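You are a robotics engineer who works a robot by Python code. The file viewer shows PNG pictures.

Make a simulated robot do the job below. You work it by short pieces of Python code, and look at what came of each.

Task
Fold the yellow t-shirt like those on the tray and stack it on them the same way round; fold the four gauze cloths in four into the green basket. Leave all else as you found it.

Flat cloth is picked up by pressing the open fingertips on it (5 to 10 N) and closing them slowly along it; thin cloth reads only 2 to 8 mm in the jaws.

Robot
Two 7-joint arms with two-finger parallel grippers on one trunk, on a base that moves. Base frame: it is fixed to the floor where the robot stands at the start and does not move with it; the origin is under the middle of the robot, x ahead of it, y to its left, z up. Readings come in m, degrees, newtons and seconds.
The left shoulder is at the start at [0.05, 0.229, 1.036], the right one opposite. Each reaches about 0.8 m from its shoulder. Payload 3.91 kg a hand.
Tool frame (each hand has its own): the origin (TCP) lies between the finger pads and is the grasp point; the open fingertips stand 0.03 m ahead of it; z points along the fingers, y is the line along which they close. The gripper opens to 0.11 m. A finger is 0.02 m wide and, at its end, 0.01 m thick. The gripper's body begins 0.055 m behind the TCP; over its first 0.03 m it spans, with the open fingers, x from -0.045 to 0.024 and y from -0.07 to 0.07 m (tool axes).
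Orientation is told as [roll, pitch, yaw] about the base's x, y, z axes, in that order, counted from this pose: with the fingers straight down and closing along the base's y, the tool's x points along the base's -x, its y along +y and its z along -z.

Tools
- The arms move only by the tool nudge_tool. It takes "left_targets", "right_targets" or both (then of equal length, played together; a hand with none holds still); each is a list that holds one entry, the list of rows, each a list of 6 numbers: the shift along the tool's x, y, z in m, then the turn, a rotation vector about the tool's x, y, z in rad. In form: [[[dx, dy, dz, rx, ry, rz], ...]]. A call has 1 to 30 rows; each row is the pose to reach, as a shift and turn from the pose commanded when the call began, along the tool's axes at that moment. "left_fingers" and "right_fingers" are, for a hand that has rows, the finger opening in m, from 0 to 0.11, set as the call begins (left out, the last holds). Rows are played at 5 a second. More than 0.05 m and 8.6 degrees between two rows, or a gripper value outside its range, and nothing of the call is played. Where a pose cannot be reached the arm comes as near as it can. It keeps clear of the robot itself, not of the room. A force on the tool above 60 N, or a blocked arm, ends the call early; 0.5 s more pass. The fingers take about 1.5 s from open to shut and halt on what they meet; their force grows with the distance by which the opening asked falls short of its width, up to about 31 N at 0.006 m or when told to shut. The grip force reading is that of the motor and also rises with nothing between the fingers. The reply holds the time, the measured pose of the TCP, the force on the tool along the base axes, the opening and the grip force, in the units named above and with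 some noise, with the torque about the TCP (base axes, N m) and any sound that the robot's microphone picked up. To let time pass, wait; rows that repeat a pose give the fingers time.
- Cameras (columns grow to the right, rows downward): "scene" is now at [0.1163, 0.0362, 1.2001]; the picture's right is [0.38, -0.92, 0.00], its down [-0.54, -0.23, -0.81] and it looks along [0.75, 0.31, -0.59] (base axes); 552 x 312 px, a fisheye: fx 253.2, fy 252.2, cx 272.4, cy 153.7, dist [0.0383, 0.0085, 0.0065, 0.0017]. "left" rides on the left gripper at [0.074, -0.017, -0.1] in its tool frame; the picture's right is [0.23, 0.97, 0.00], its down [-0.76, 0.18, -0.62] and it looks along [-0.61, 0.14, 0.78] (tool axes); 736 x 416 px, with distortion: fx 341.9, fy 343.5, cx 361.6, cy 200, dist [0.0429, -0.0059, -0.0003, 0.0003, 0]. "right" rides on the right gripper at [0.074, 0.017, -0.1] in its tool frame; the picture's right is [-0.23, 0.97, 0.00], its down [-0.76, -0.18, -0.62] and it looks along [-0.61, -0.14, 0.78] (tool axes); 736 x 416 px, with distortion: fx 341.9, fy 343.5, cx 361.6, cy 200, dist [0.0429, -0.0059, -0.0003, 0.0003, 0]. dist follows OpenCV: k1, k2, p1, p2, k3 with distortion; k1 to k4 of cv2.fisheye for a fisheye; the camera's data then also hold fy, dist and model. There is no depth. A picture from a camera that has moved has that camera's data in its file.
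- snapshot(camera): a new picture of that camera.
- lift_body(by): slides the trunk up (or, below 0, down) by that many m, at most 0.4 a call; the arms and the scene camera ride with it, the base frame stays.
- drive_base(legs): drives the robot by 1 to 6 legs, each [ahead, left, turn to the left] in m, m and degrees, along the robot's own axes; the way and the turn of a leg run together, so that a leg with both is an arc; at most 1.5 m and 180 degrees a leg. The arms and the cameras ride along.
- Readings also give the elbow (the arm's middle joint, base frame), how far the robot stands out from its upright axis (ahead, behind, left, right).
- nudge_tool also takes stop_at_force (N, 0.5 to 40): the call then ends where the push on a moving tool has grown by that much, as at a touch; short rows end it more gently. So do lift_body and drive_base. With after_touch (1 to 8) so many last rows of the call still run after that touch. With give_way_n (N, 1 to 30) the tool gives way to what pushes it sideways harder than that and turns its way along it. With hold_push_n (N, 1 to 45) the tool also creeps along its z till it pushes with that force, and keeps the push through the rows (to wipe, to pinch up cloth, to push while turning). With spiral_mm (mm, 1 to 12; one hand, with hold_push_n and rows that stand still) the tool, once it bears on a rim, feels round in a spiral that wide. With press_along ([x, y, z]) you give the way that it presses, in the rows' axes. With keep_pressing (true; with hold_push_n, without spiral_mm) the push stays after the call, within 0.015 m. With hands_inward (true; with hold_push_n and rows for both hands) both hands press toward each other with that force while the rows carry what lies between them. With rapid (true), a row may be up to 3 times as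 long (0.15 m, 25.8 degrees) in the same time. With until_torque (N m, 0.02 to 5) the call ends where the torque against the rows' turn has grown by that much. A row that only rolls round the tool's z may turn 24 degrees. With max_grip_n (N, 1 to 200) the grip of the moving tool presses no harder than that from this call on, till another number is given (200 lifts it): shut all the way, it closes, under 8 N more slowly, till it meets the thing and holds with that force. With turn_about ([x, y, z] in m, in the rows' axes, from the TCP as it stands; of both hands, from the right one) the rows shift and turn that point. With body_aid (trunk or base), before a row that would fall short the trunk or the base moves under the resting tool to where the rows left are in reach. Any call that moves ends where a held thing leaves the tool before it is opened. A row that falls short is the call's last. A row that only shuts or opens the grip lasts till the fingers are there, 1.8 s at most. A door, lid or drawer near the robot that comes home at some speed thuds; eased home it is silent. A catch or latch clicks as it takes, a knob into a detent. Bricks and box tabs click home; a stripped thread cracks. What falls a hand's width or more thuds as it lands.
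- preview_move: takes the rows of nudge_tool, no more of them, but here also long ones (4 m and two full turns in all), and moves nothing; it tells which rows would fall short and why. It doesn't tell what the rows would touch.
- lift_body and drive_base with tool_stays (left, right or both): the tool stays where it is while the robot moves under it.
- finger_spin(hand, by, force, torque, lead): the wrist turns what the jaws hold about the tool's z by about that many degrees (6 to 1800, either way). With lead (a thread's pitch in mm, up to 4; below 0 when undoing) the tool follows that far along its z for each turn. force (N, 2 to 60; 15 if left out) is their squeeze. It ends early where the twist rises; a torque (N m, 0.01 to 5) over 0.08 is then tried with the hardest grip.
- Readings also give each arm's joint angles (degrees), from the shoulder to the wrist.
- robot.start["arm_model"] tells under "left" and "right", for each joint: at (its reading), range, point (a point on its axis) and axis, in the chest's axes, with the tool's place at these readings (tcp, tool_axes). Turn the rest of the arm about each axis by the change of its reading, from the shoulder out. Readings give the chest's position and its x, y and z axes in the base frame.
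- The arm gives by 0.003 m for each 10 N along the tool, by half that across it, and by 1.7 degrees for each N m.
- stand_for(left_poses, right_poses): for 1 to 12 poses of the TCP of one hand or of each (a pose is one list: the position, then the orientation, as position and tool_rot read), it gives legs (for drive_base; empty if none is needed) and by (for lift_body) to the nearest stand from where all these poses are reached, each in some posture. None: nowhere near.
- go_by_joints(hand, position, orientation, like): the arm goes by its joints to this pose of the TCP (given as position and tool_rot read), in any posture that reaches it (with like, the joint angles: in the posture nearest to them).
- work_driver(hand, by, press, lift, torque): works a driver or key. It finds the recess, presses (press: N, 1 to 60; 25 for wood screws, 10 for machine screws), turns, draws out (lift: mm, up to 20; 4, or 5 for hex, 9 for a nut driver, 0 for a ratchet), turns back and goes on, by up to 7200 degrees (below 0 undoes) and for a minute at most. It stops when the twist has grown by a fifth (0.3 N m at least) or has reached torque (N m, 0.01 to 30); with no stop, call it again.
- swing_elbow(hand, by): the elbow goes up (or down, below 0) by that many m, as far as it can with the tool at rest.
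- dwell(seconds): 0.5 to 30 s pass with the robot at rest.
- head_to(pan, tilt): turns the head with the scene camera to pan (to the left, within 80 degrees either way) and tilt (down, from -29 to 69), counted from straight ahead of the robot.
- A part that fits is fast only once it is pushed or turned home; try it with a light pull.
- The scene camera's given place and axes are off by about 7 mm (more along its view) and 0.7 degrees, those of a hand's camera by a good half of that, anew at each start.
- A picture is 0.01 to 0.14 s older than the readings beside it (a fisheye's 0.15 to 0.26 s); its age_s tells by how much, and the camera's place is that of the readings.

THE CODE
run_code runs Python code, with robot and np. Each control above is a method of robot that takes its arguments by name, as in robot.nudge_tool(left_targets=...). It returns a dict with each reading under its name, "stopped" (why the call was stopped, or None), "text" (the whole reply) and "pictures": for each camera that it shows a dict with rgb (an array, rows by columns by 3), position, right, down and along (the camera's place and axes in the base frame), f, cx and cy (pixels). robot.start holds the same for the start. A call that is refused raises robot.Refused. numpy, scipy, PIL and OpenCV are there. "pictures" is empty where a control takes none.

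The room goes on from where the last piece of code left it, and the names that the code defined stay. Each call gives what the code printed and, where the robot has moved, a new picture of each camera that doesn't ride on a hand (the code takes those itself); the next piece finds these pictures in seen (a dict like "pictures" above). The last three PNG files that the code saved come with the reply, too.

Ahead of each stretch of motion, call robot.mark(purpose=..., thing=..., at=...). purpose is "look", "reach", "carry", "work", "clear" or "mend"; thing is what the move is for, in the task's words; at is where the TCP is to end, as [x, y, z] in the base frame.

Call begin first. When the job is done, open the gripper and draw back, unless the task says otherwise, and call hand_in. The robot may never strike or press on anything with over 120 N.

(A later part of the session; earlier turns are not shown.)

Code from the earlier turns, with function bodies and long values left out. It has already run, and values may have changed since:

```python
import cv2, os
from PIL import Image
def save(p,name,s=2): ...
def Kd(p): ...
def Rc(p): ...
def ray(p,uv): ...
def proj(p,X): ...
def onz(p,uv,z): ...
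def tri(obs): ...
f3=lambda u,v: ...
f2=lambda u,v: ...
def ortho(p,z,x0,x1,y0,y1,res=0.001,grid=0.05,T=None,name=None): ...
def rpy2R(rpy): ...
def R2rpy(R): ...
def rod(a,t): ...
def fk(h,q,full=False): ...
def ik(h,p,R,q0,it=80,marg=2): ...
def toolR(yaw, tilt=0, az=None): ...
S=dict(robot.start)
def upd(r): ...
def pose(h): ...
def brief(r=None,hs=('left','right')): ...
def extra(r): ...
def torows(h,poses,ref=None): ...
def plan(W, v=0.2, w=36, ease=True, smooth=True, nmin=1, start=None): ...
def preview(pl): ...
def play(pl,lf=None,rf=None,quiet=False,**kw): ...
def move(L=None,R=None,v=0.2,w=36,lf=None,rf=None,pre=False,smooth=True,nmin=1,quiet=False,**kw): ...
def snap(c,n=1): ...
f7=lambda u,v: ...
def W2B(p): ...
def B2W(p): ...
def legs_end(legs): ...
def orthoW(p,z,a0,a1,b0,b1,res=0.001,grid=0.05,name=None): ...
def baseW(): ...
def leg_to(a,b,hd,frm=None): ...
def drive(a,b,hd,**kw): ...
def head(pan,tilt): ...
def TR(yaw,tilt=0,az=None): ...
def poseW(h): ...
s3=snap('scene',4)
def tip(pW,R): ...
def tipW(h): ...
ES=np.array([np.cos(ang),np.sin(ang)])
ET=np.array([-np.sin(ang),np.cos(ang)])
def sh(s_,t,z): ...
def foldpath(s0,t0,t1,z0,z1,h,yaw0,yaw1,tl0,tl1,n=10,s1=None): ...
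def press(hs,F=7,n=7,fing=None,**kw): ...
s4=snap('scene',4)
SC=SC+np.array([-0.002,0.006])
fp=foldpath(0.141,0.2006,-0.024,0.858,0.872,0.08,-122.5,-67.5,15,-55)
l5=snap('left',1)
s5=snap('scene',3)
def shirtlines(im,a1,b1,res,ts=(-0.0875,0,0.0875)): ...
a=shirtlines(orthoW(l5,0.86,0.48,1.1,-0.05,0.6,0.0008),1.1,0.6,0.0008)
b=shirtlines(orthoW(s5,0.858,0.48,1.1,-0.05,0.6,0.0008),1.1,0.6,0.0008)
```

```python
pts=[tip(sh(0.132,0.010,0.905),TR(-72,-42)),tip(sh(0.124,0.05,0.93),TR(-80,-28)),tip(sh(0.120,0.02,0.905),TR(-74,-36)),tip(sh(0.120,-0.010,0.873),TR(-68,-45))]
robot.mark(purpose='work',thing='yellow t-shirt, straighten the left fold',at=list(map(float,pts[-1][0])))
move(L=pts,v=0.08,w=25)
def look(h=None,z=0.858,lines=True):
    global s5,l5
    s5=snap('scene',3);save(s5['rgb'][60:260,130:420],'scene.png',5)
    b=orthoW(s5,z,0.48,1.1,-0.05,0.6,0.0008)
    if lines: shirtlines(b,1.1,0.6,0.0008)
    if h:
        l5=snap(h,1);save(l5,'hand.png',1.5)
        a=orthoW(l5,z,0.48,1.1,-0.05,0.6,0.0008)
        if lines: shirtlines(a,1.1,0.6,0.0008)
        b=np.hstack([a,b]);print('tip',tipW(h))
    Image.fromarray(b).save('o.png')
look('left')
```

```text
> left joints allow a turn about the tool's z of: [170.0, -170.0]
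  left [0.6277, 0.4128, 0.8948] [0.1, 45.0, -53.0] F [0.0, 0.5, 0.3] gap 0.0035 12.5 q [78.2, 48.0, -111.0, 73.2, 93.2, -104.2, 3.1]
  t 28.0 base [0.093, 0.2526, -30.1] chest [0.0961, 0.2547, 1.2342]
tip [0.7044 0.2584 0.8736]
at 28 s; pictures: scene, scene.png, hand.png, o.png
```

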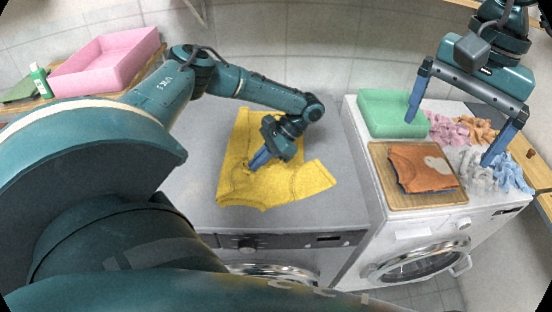

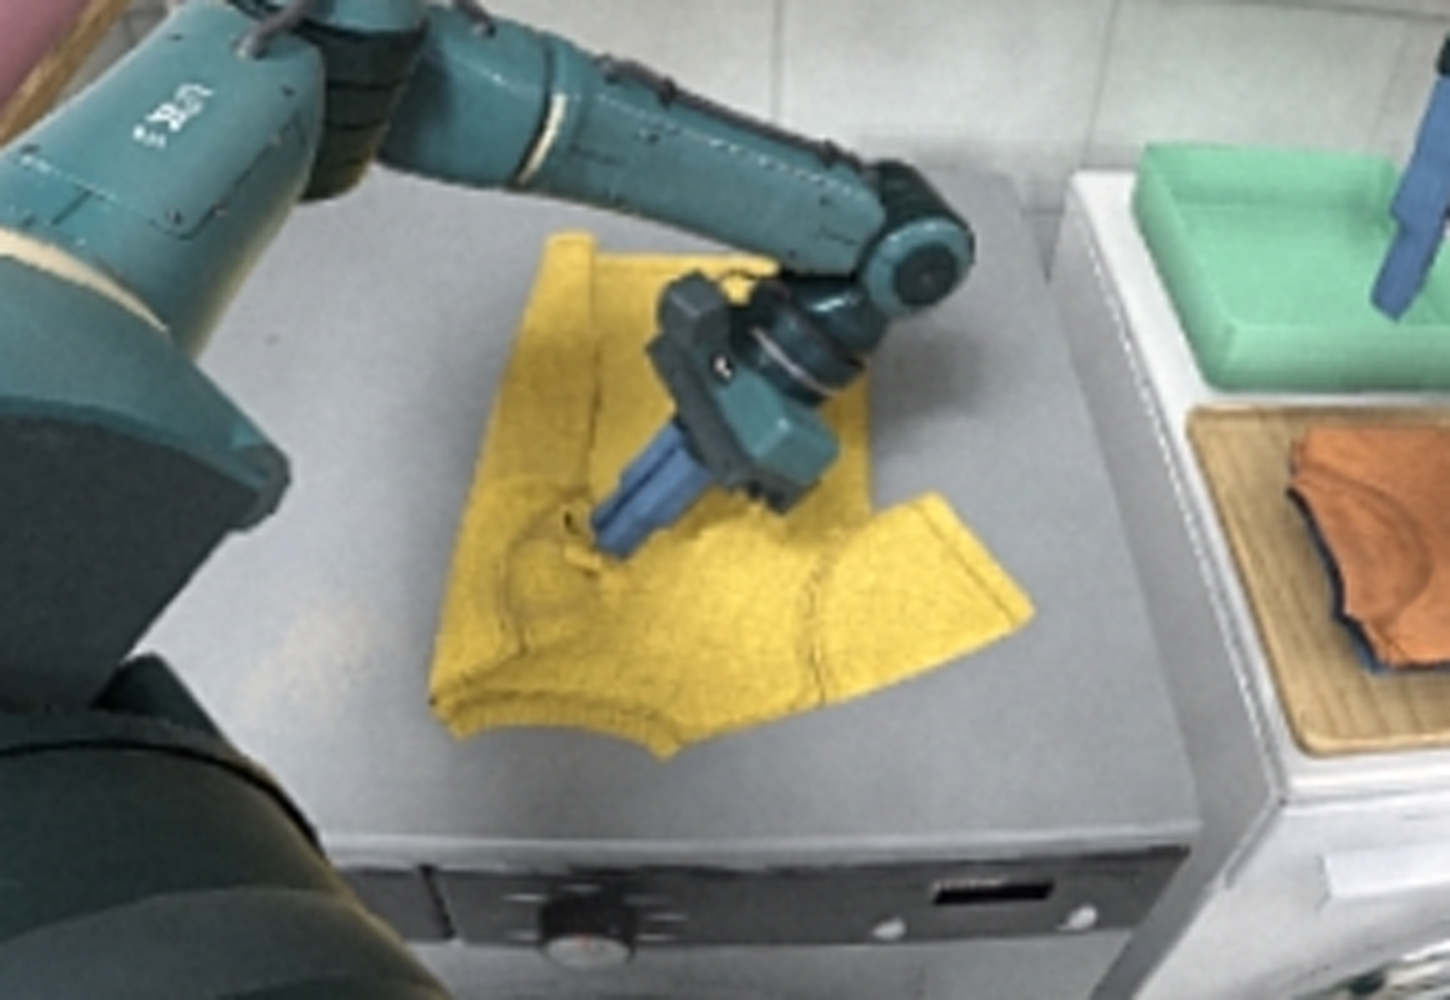

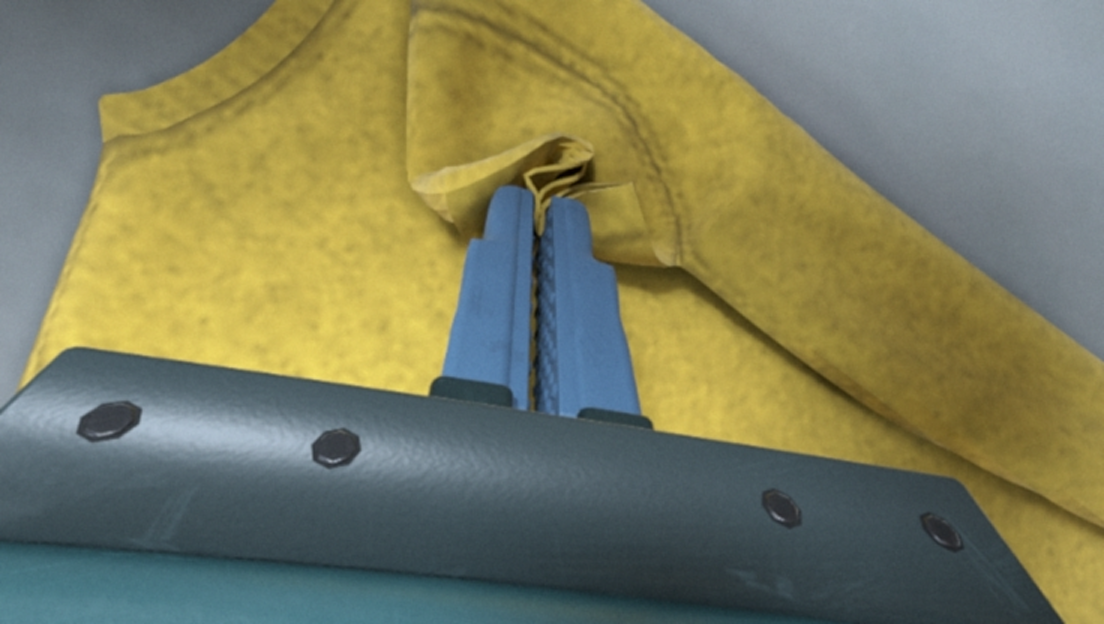

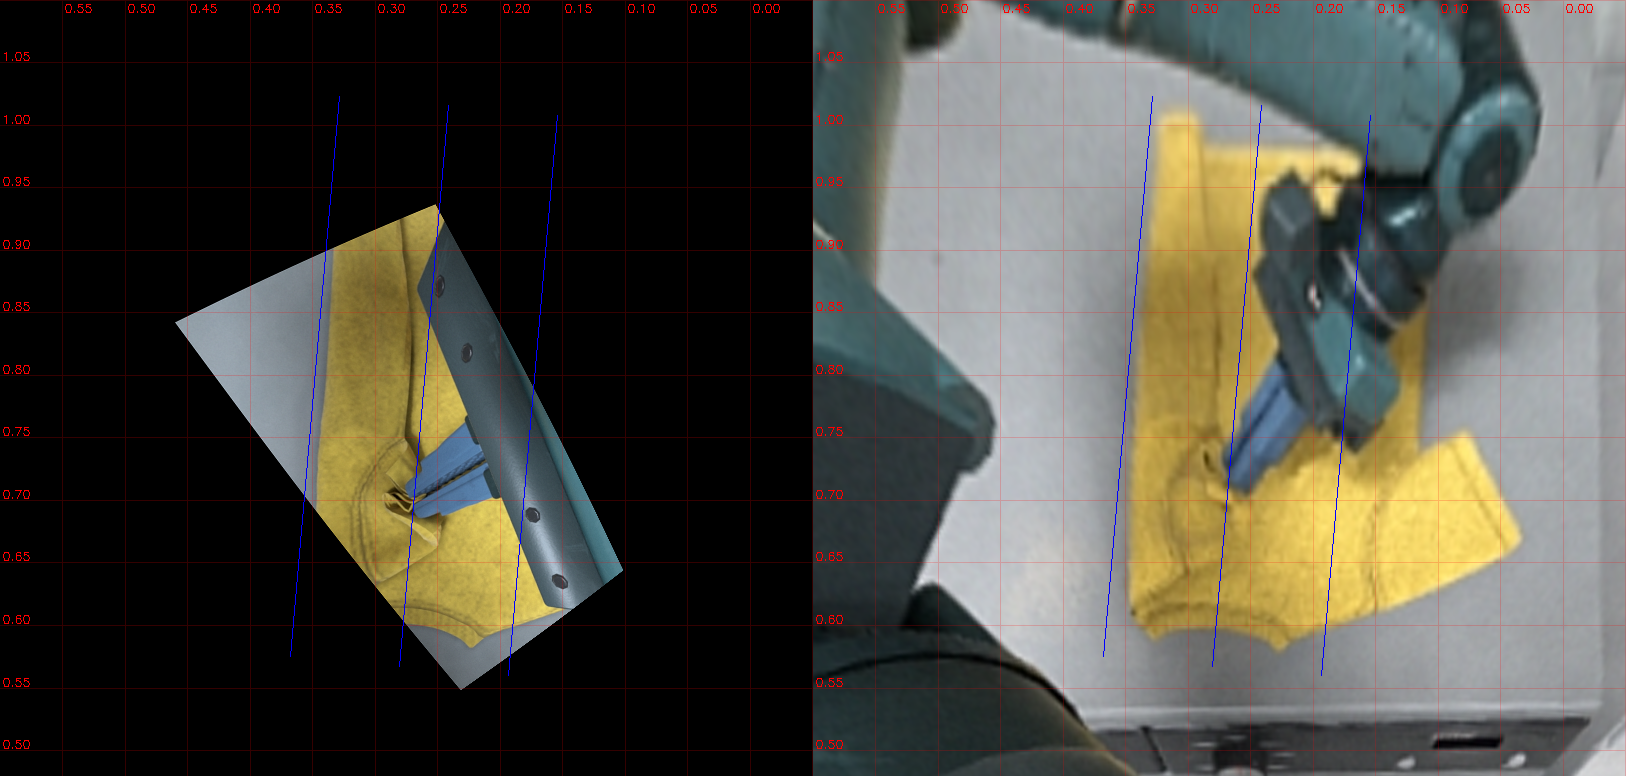

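```python
pts=[tip(sh(0.120,-0.012,0.873),TR(-68,-45)),tip(sh(0.128,-0.045,0.885),TR(-68,-42)),tip(sh(0.15,-0.04,0.95),TR(-72,-25)),tip(sh(0.17,0.10,1.05),TR(-80,0))]
robot.mark(purpose='clear',thing='yellow t-shirt, left sleeve',at=list(map(float,pts[-1][0])))
pl=plan({'left':pts[1:]},v=0.14,w=30,start={'left':pts[0]})
pl['left']=[pose('left'),pts[0],pts[0]]+pl['left']
play(pl,lf=0.045)
look('left')
```

```text
> left joints allow a turn about the tool's z of: [140.0, -200.0]
  left [0.6468, 0.5479, 1.0798] [0.2, 0.0, -65.1] F [0.0, 0.0, 0.1] gap 0.0444 0.2 q [100.1, 97.1, -92.7, 102.9, 90.3, -97.3, -29.3]
  t 32.2 base [0.093, 0.2526, -30.1] chest [0.0964, 0.2546, 1.2355]
tip [0.7654 0.3645 1.0498]
at 32 s; pictures: scene, scene.png, hand.png, o.png
```

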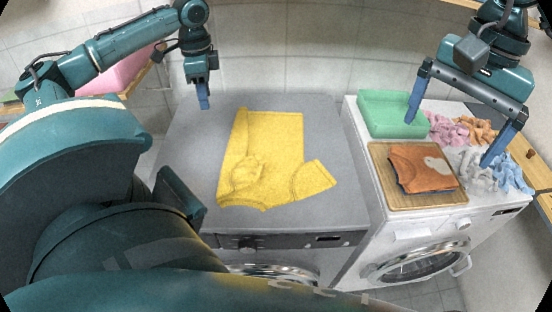

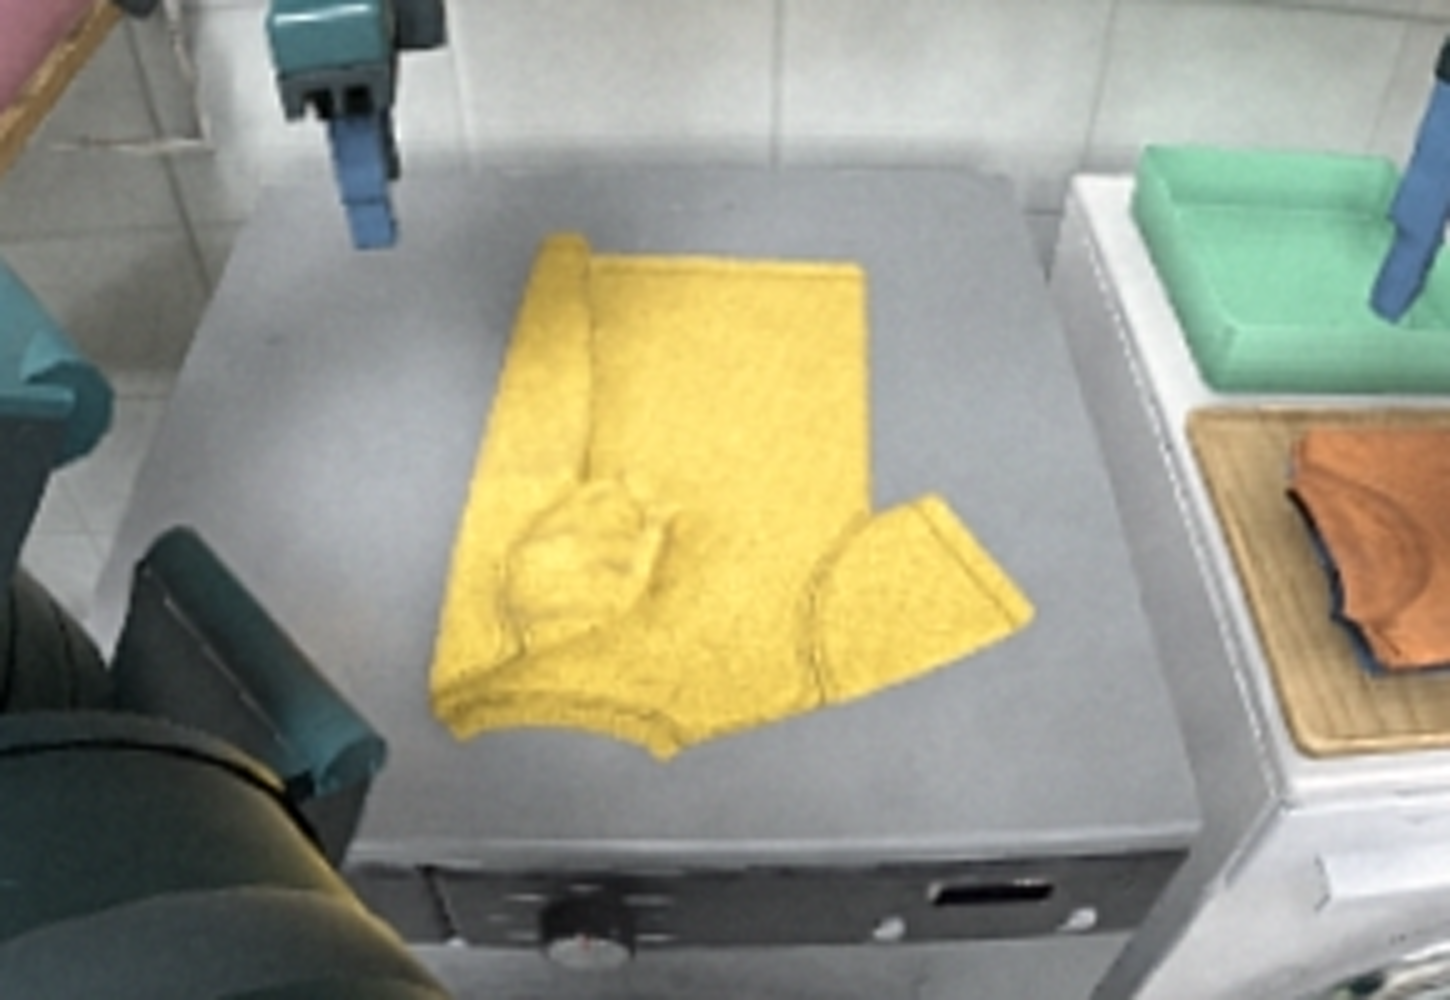

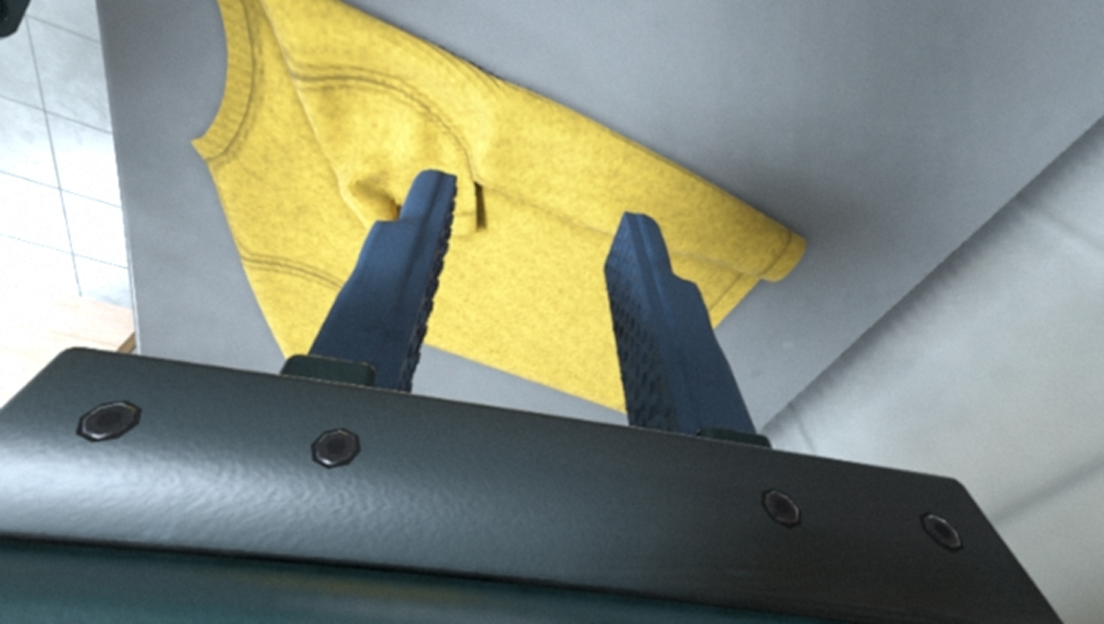

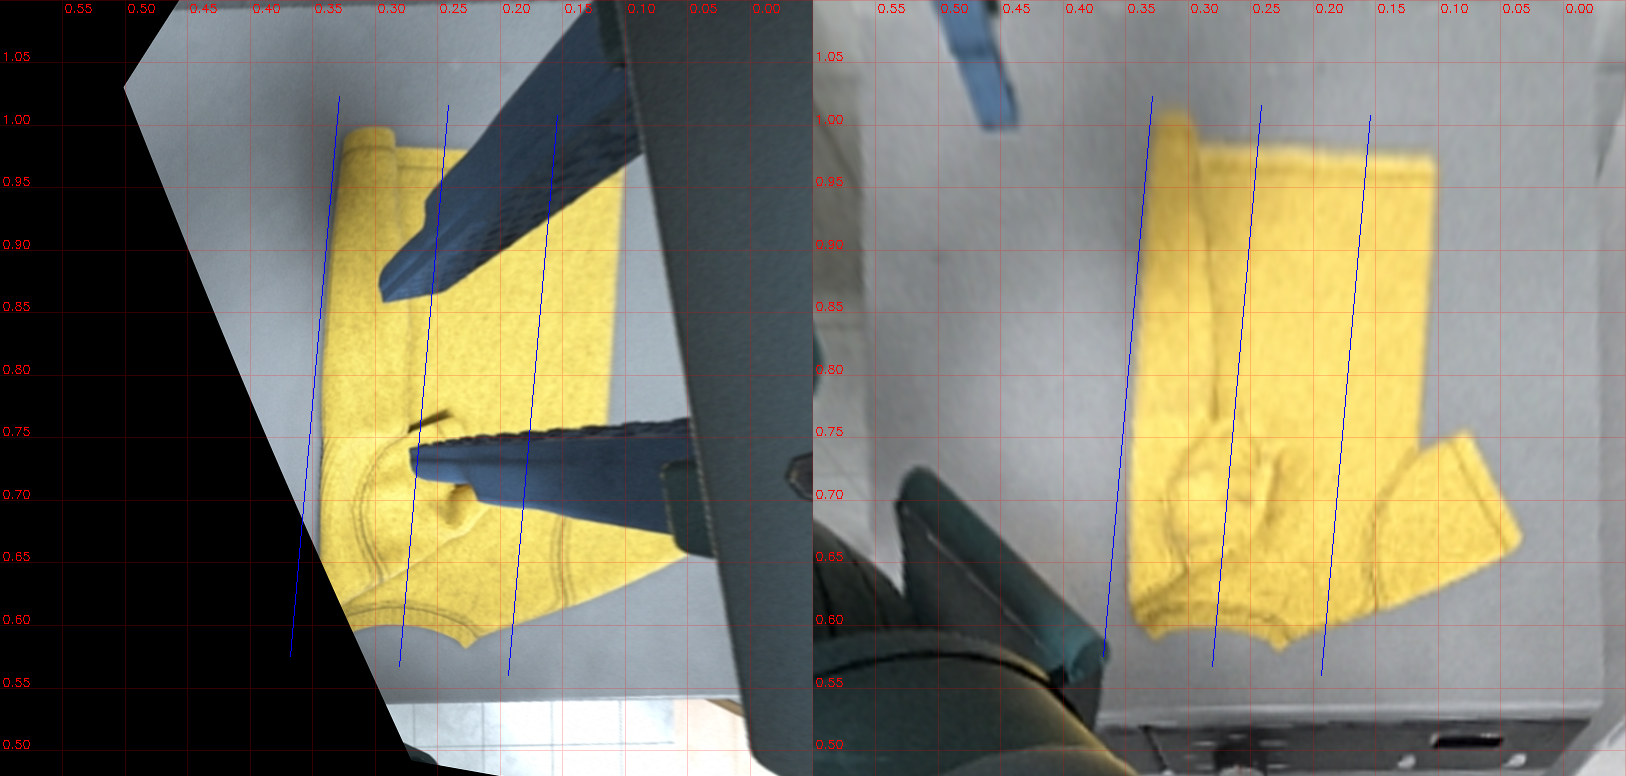

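```python
Rg=TR(-63,-15);g=np.array([0.704,0.068,0.868])
st=lambda p:(float((np.array(p[:2])-SC)@ES),float((np.array(p[:2])-SC)@ET))
print(st(g))
fp=foldpath(*st(g),-0.003,0.858,0.876,0.068,-63,-127,-15,38,s1=0.118)
via=tip([0.72,0.14,0.94],TR(-67,-10))
move(L=[via,tip(g,Rg)]+fp,pre=True)
robot.mark(purpose='reach',thing='yellow t-shirt, right sleeve',at=list(map(float,tip(g,Rg)[0])))
move(L=[via,tip(g,Rg)],lf=0.04)
l5=snap('left',1);save(l5,'hand.png',1.5)
def fingers_on(im,h,a1,b1,res,gap=None):
    p,R=pose(h);gap=S[h+'_finger_gap'] if gap is None else gap
    for sg in(-1,1):
        c=[B2W(p+R@np.array([x,sg*(gap/2+y),0.03])) for x,y in[(-.01,0),(.01,0),(.01,.01),(-.01,.01)]]
        cv2.polylines(im,[np.array([[(b1-q[1])/res,(a1-q[0])/res] for q in c]).astype(np.int32)],True,(0,255,0),1)
    return im
def near(h,z=0.857,w=0.1,p=None):
    p=p or snap(h,1);t=tipW(h);res=w/400
    im=orthoW(p,z,t[0]-w,t[0]+w,t[1]-w,t[1]+w,res,0.02);return fingers_on(im,h,t[0]+w,t[1]+w,res)
Image.fromarray(near('left',p=l5)).save('o.png')
```

```text
(0.1349446413964901, -0.19999985939588233)
preview 22 rows: every row is in reach
  > left joints allow a turn about the tool's z of: [180.0, -160.0]
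  left [0.6676, 0.239, 0.8973] [-0.1, 15.1, -48.1] F [0.0, 0.4, 0.1] gap 0.0406 0.1 q [80.2, 36.5, -103.1, 69.6, 93.3, -84.0, 15.0]
  t 34.9 base [0.093, 0.2527, -30.1] chest [0.0963, 0.2549, 1.235]
at 35 s; pictures: scene, hand.png, o.png
```

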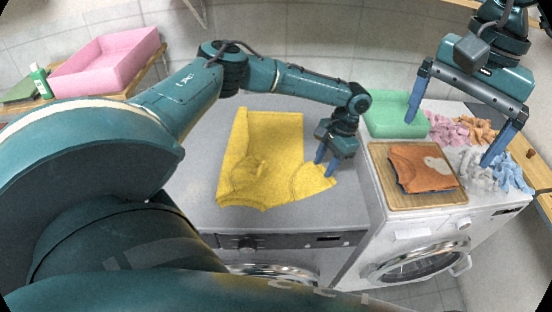

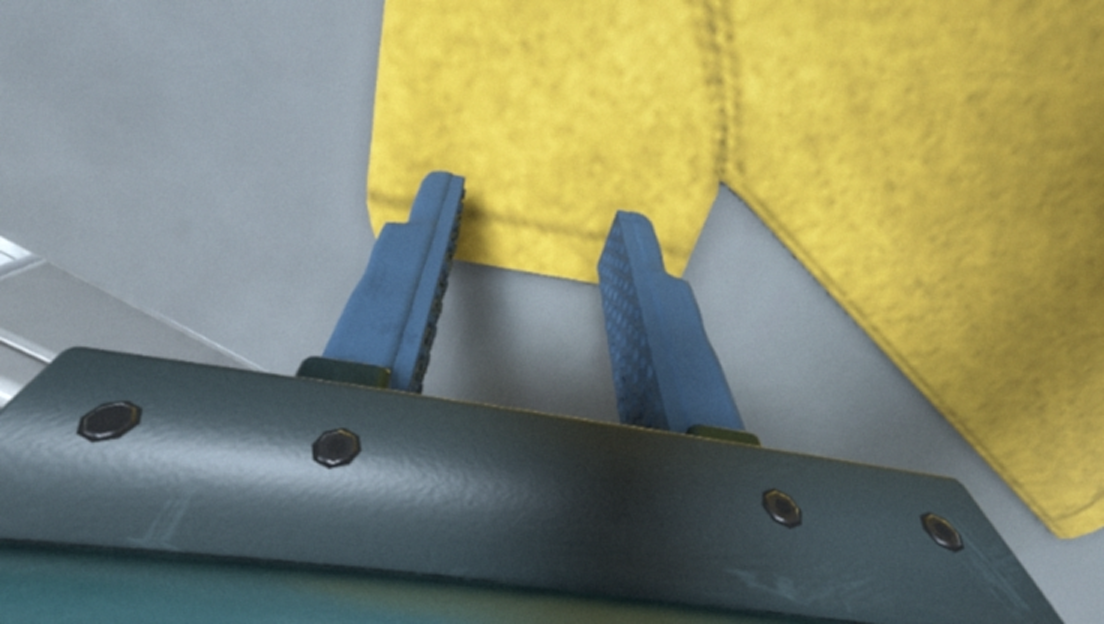

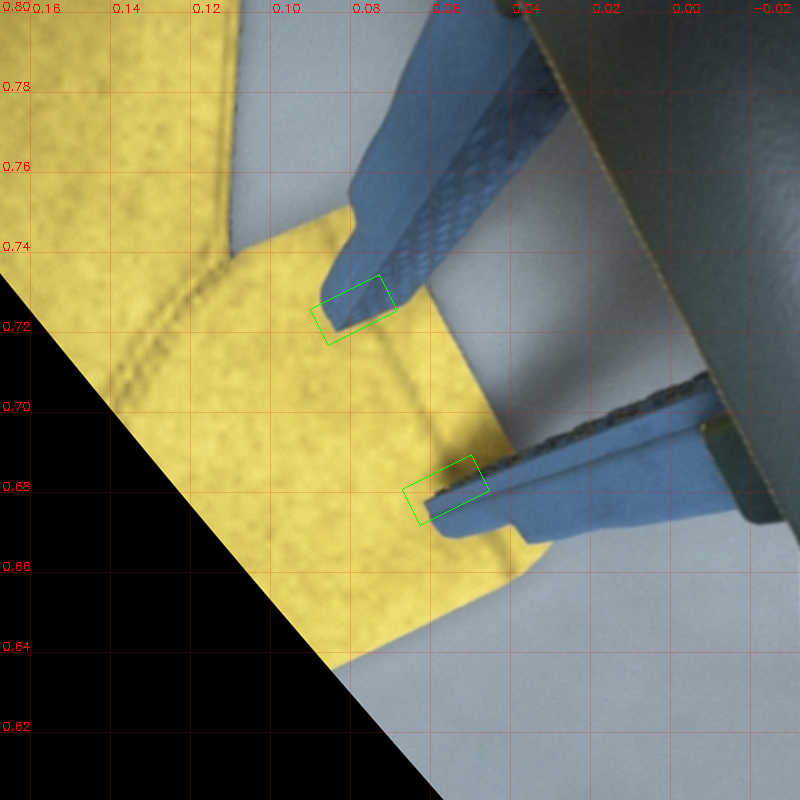

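```python
r=press('left',7,6)
r=press('left',7,3,fing=0.0,max_grip_n=7)
look('left')
```

```text
> left_mean force: [0.18, 0.47, 1.45]
  > right_mean force: [-0.26, 0.15, 0.35]
  > left joints allow a turn about the tool's z of: [180.0, -160.0]
  left tip [0.703  0.0672 0.8551] F [-0.4, 1.0, 8.7] gap 0.0406 0.0 t 36.5
  > left_mean force: [-0.06, 0.44, 6.9]
  > right_mean force: [-0.47, 0.18, 0.47]
  > left joints allow a turn about the tool's z of: [180.0, -160.0]
  left tip [0.7033 0.0667 0.8552] F [-0.3, 0.6, 6.5] gap 0.0043 8.0 t 39.9
tip [0.7033 0.0667 0.8552]
at 40 s; pictures: scene, scene.png, hand.png, o.png
```

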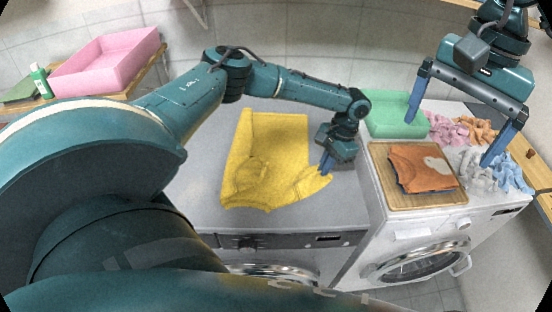

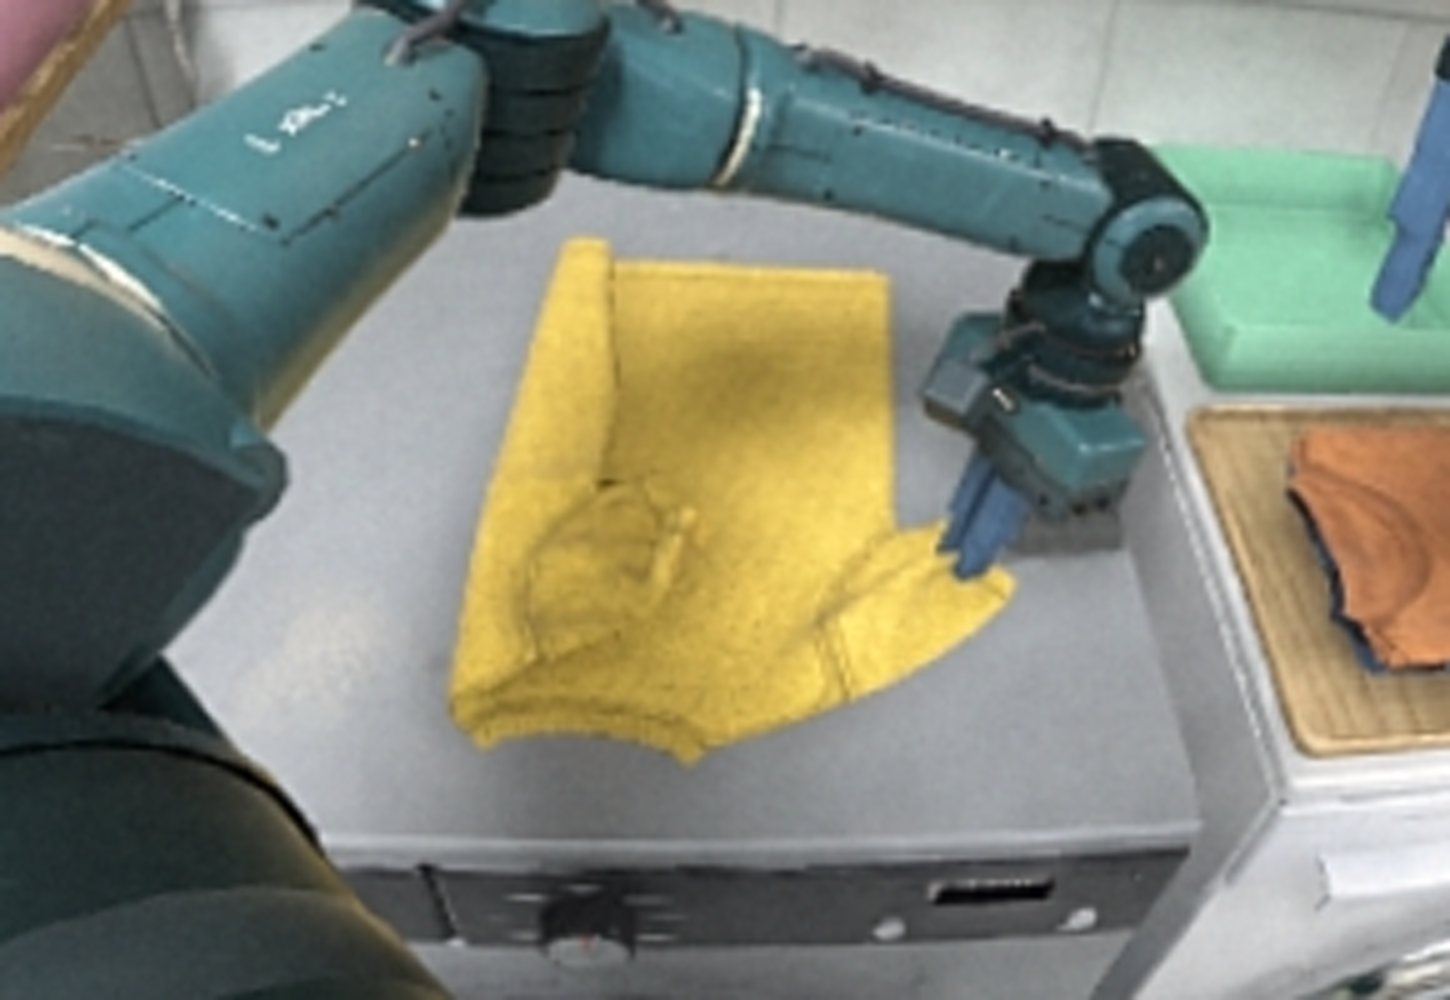

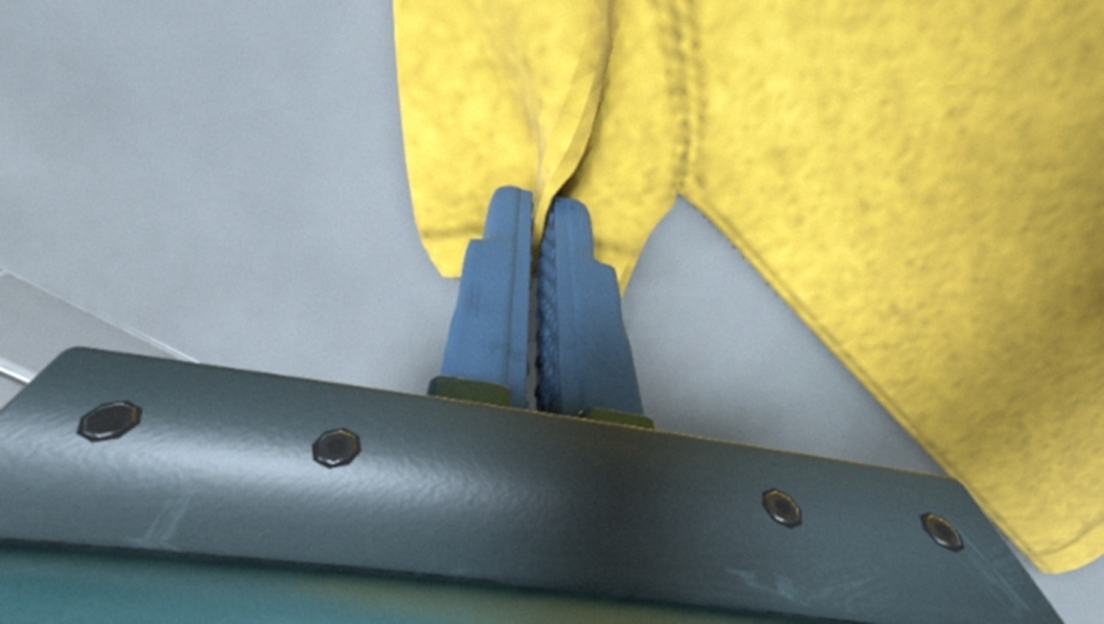

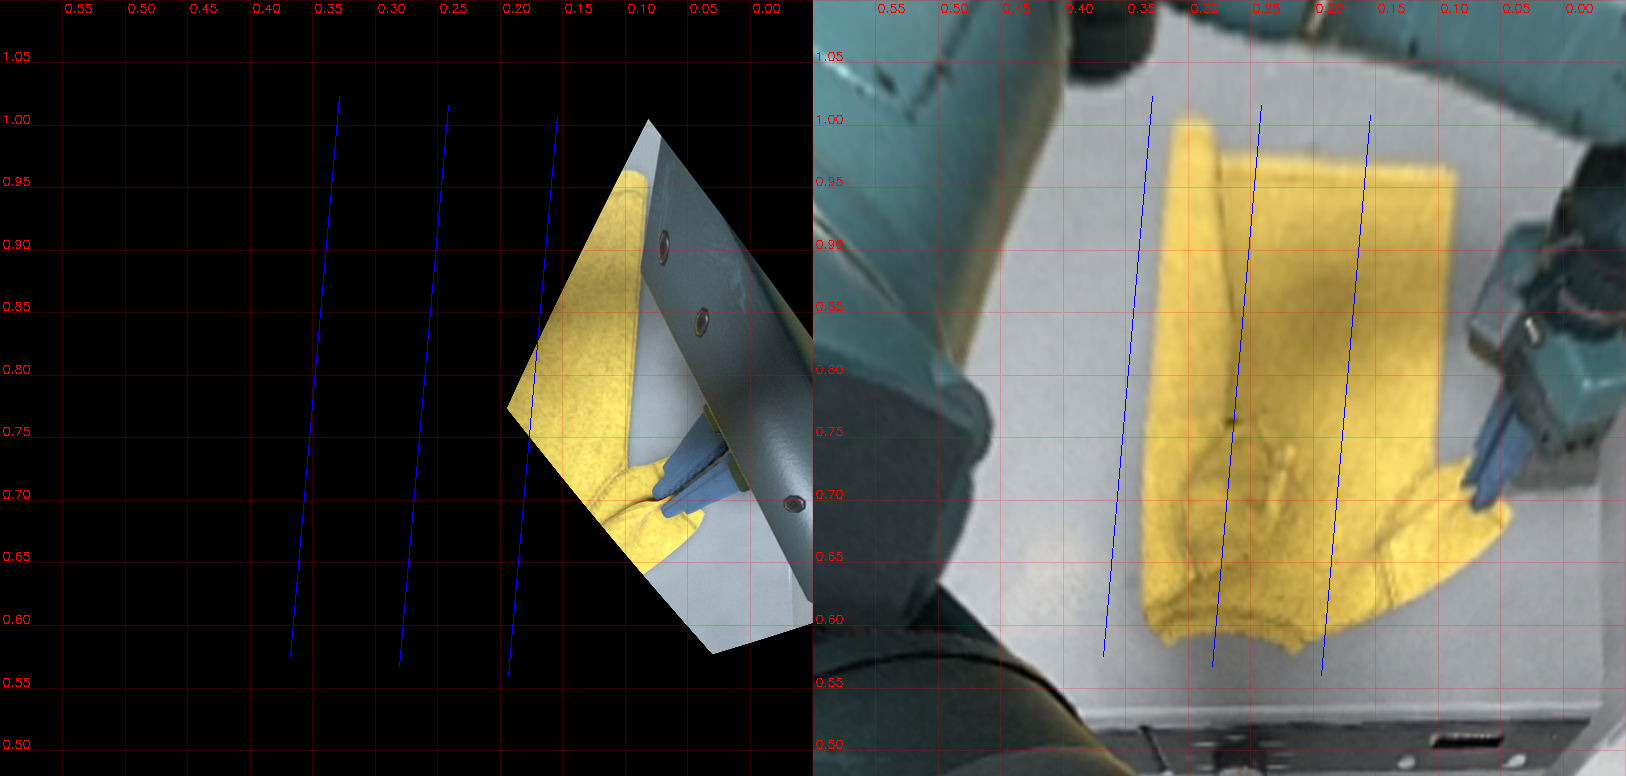

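```python
SC=SC+np.array([-0.005,-0.013]);ang=np.radians(-5.3);ES=np.array([np.cos(ang),np.sin(ang)]);ET=np.array([-np.sin(ang),np.cos(ang)])
s0,t0=st(tipW('left'));print(s0,t0)
fp=foldpath(s0,t0,-0.014,0.857,0.880,0.066,-63,-127,-15,36,s1=0.116)
robot.mark(purpose='work',thing='yellow t-shirt, fold right side in',at=list(map(float,fp[-1][0])))
move(L=fp,v=0.10,w=30,max_grip_n=200)
look('left')
```

```text
0.13920479008598954 -0.1872032892025535
  > left joints allow a turn about the tool's z of: [70.0, -270.0]
  left [0.6184, 0.4278, 0.9022] [-0.2, -35.9, -112.1] F [0.0, 0.0, 0.3] gap 0.0035 31.8 q [68.7, 84.4, -100.3, 91.0, 129.8, -56.4, -98.3]
  t 43.3 base [0.093, 0.2526, -30.1] chest [0.096, 0.255, 1.235]
tip [0.6965 0.2416 0.8779]
at 43 s; pictures: scene, scene.png, hand.png, o.png
```

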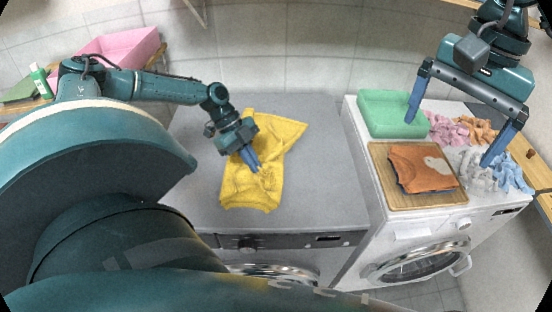

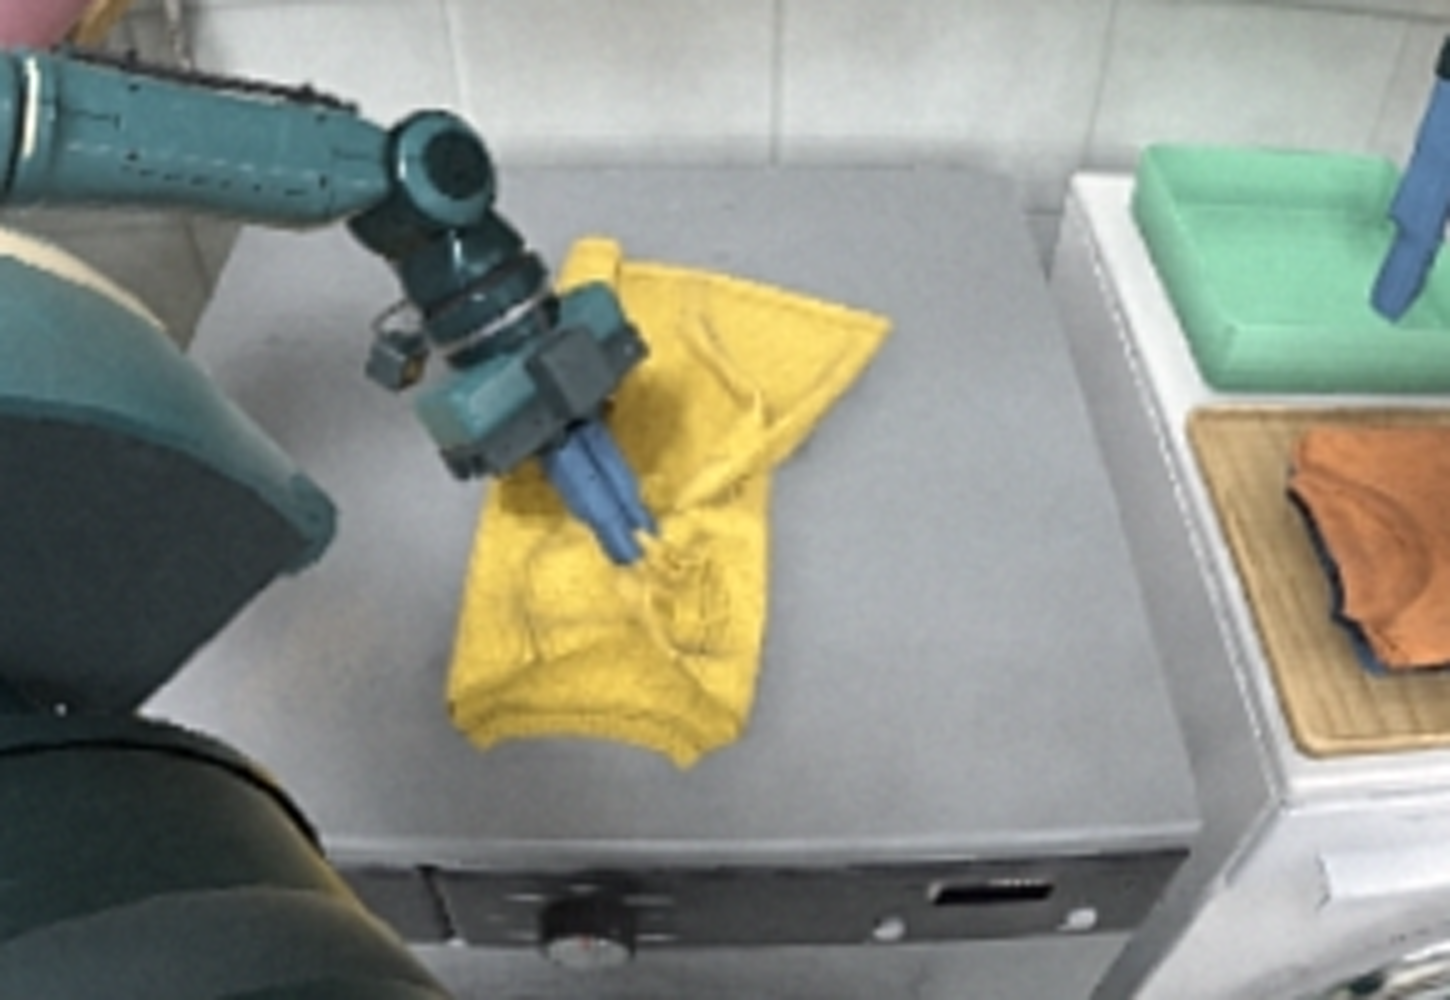

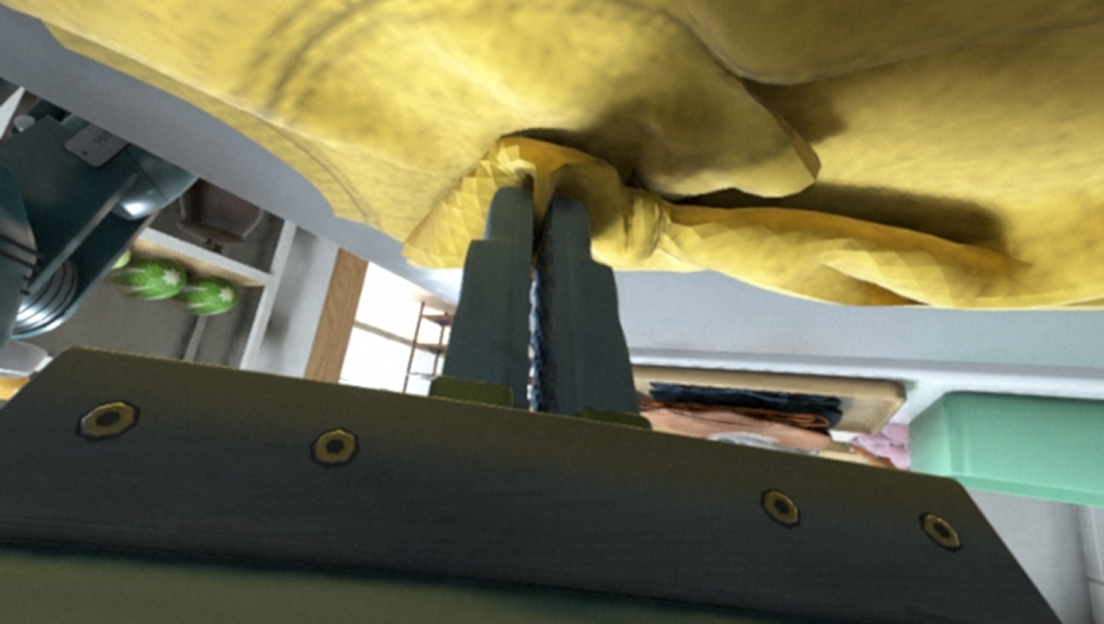

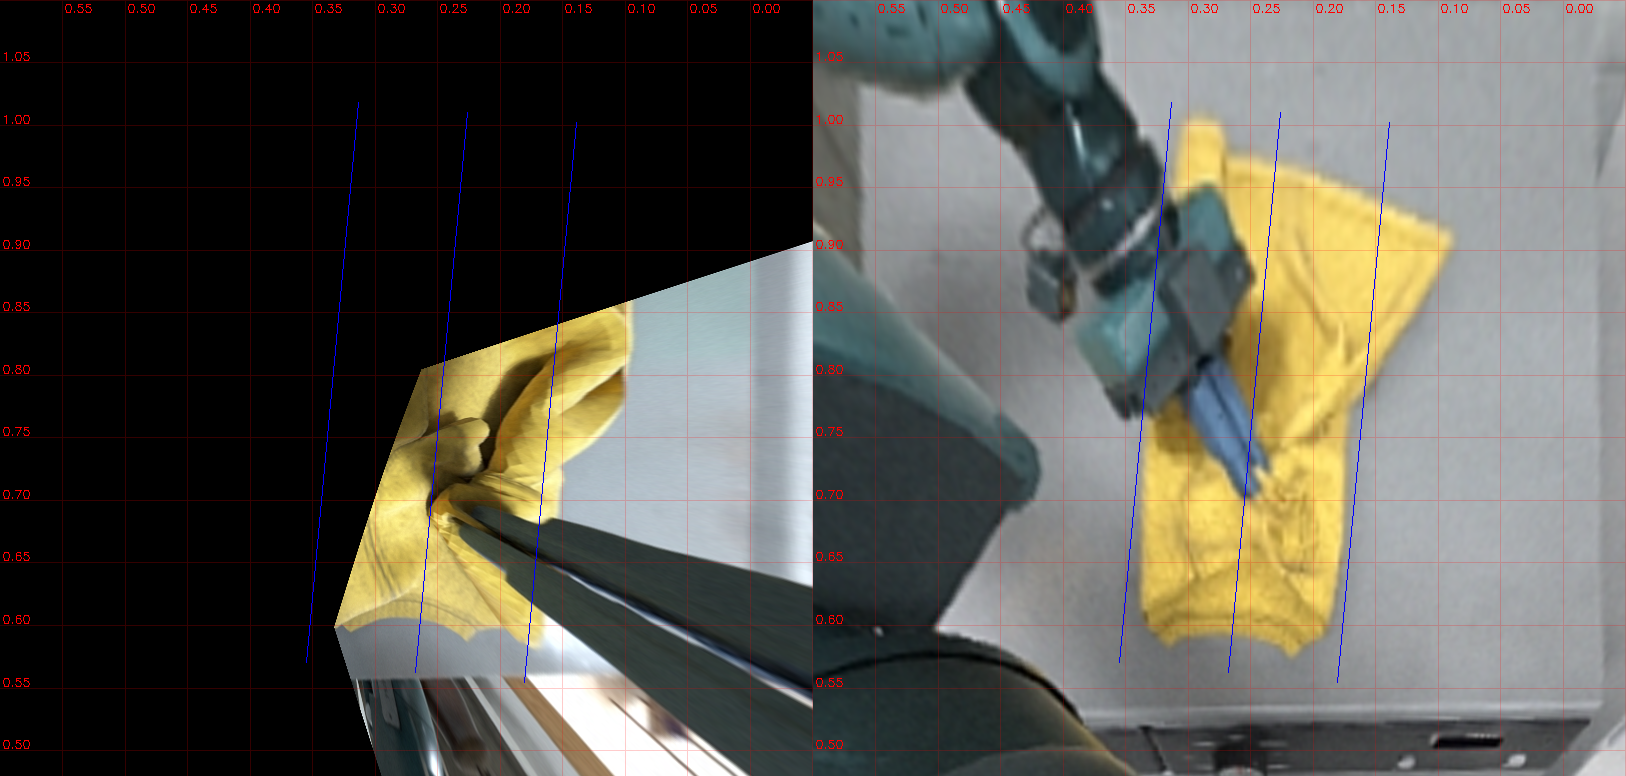

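```python
p0=pose('left')
pts=[tip(sh(0.122,0.02,0.892),TR(-127,32)),tip(sh(0.15,0.015,0.95),TR(-122,18)),tip([0.85,0.16,1.0],TR(-112,8))]
robot.mark(purpose='clear',thing='yellow t-shirt, right sleeve',at=list(map(float,pts[-1][0])))
pl=plan({'left':pts},v=0.14,w=30);pl['left']=[p0,p0,p0]+pl['left']
play(pl,lf=0.04)
robot.mark(purpose='mend',thing='yellow t-shirt, right hem corner',at=list(map(float,tip([0.89,0.111,0.856],TR(-112,8))[0])))
r=upd(robot.lift_body(by=-0.08));brief(r)
look('left')
```

```text
> left joints allow a turn about the tool's z of: [110.0, -230.0]
  left [0.7803, 0.3767, 1.0286] [-0.3, -7.9, -97.1] F [-0.2, 0.2, -0.1] gap 0.0406 0.1 q [89.6, 59.9, -92.8, 66.6, 98.1, -83.4, -61.0]
  t 47.2 base [0.093, 0.2527, -30.1] chest [0.096, 0.2551, 1.2345]
  left [0.7811, 0.3764, 0.9495] [-0.2, -7.9, -97.1] F [-0.1, 0.4, -0.1] gap 0.0406 0.1 q [88.6, 59.8, -91.4, 66.5, 97.4, -83.6, -61.1]
  right [0.4763, 0.0893, 1.1287] [0.0, 0.1, -29.4] F [0.0, 0.1, 0.2] gap 0.1099 0.0 q [111.0, 5.8, -86.1, 82.9, -69.7, 98.2, -101.3]
  t 48.7 base [0.093, 0.2527, -30.1] chest [0.0958, 0.2548, 1.1562]
tip [0.8497 0.1606 0.9198]
at 49 s; pictures: scene, scene.png, hand.png, o.png
```

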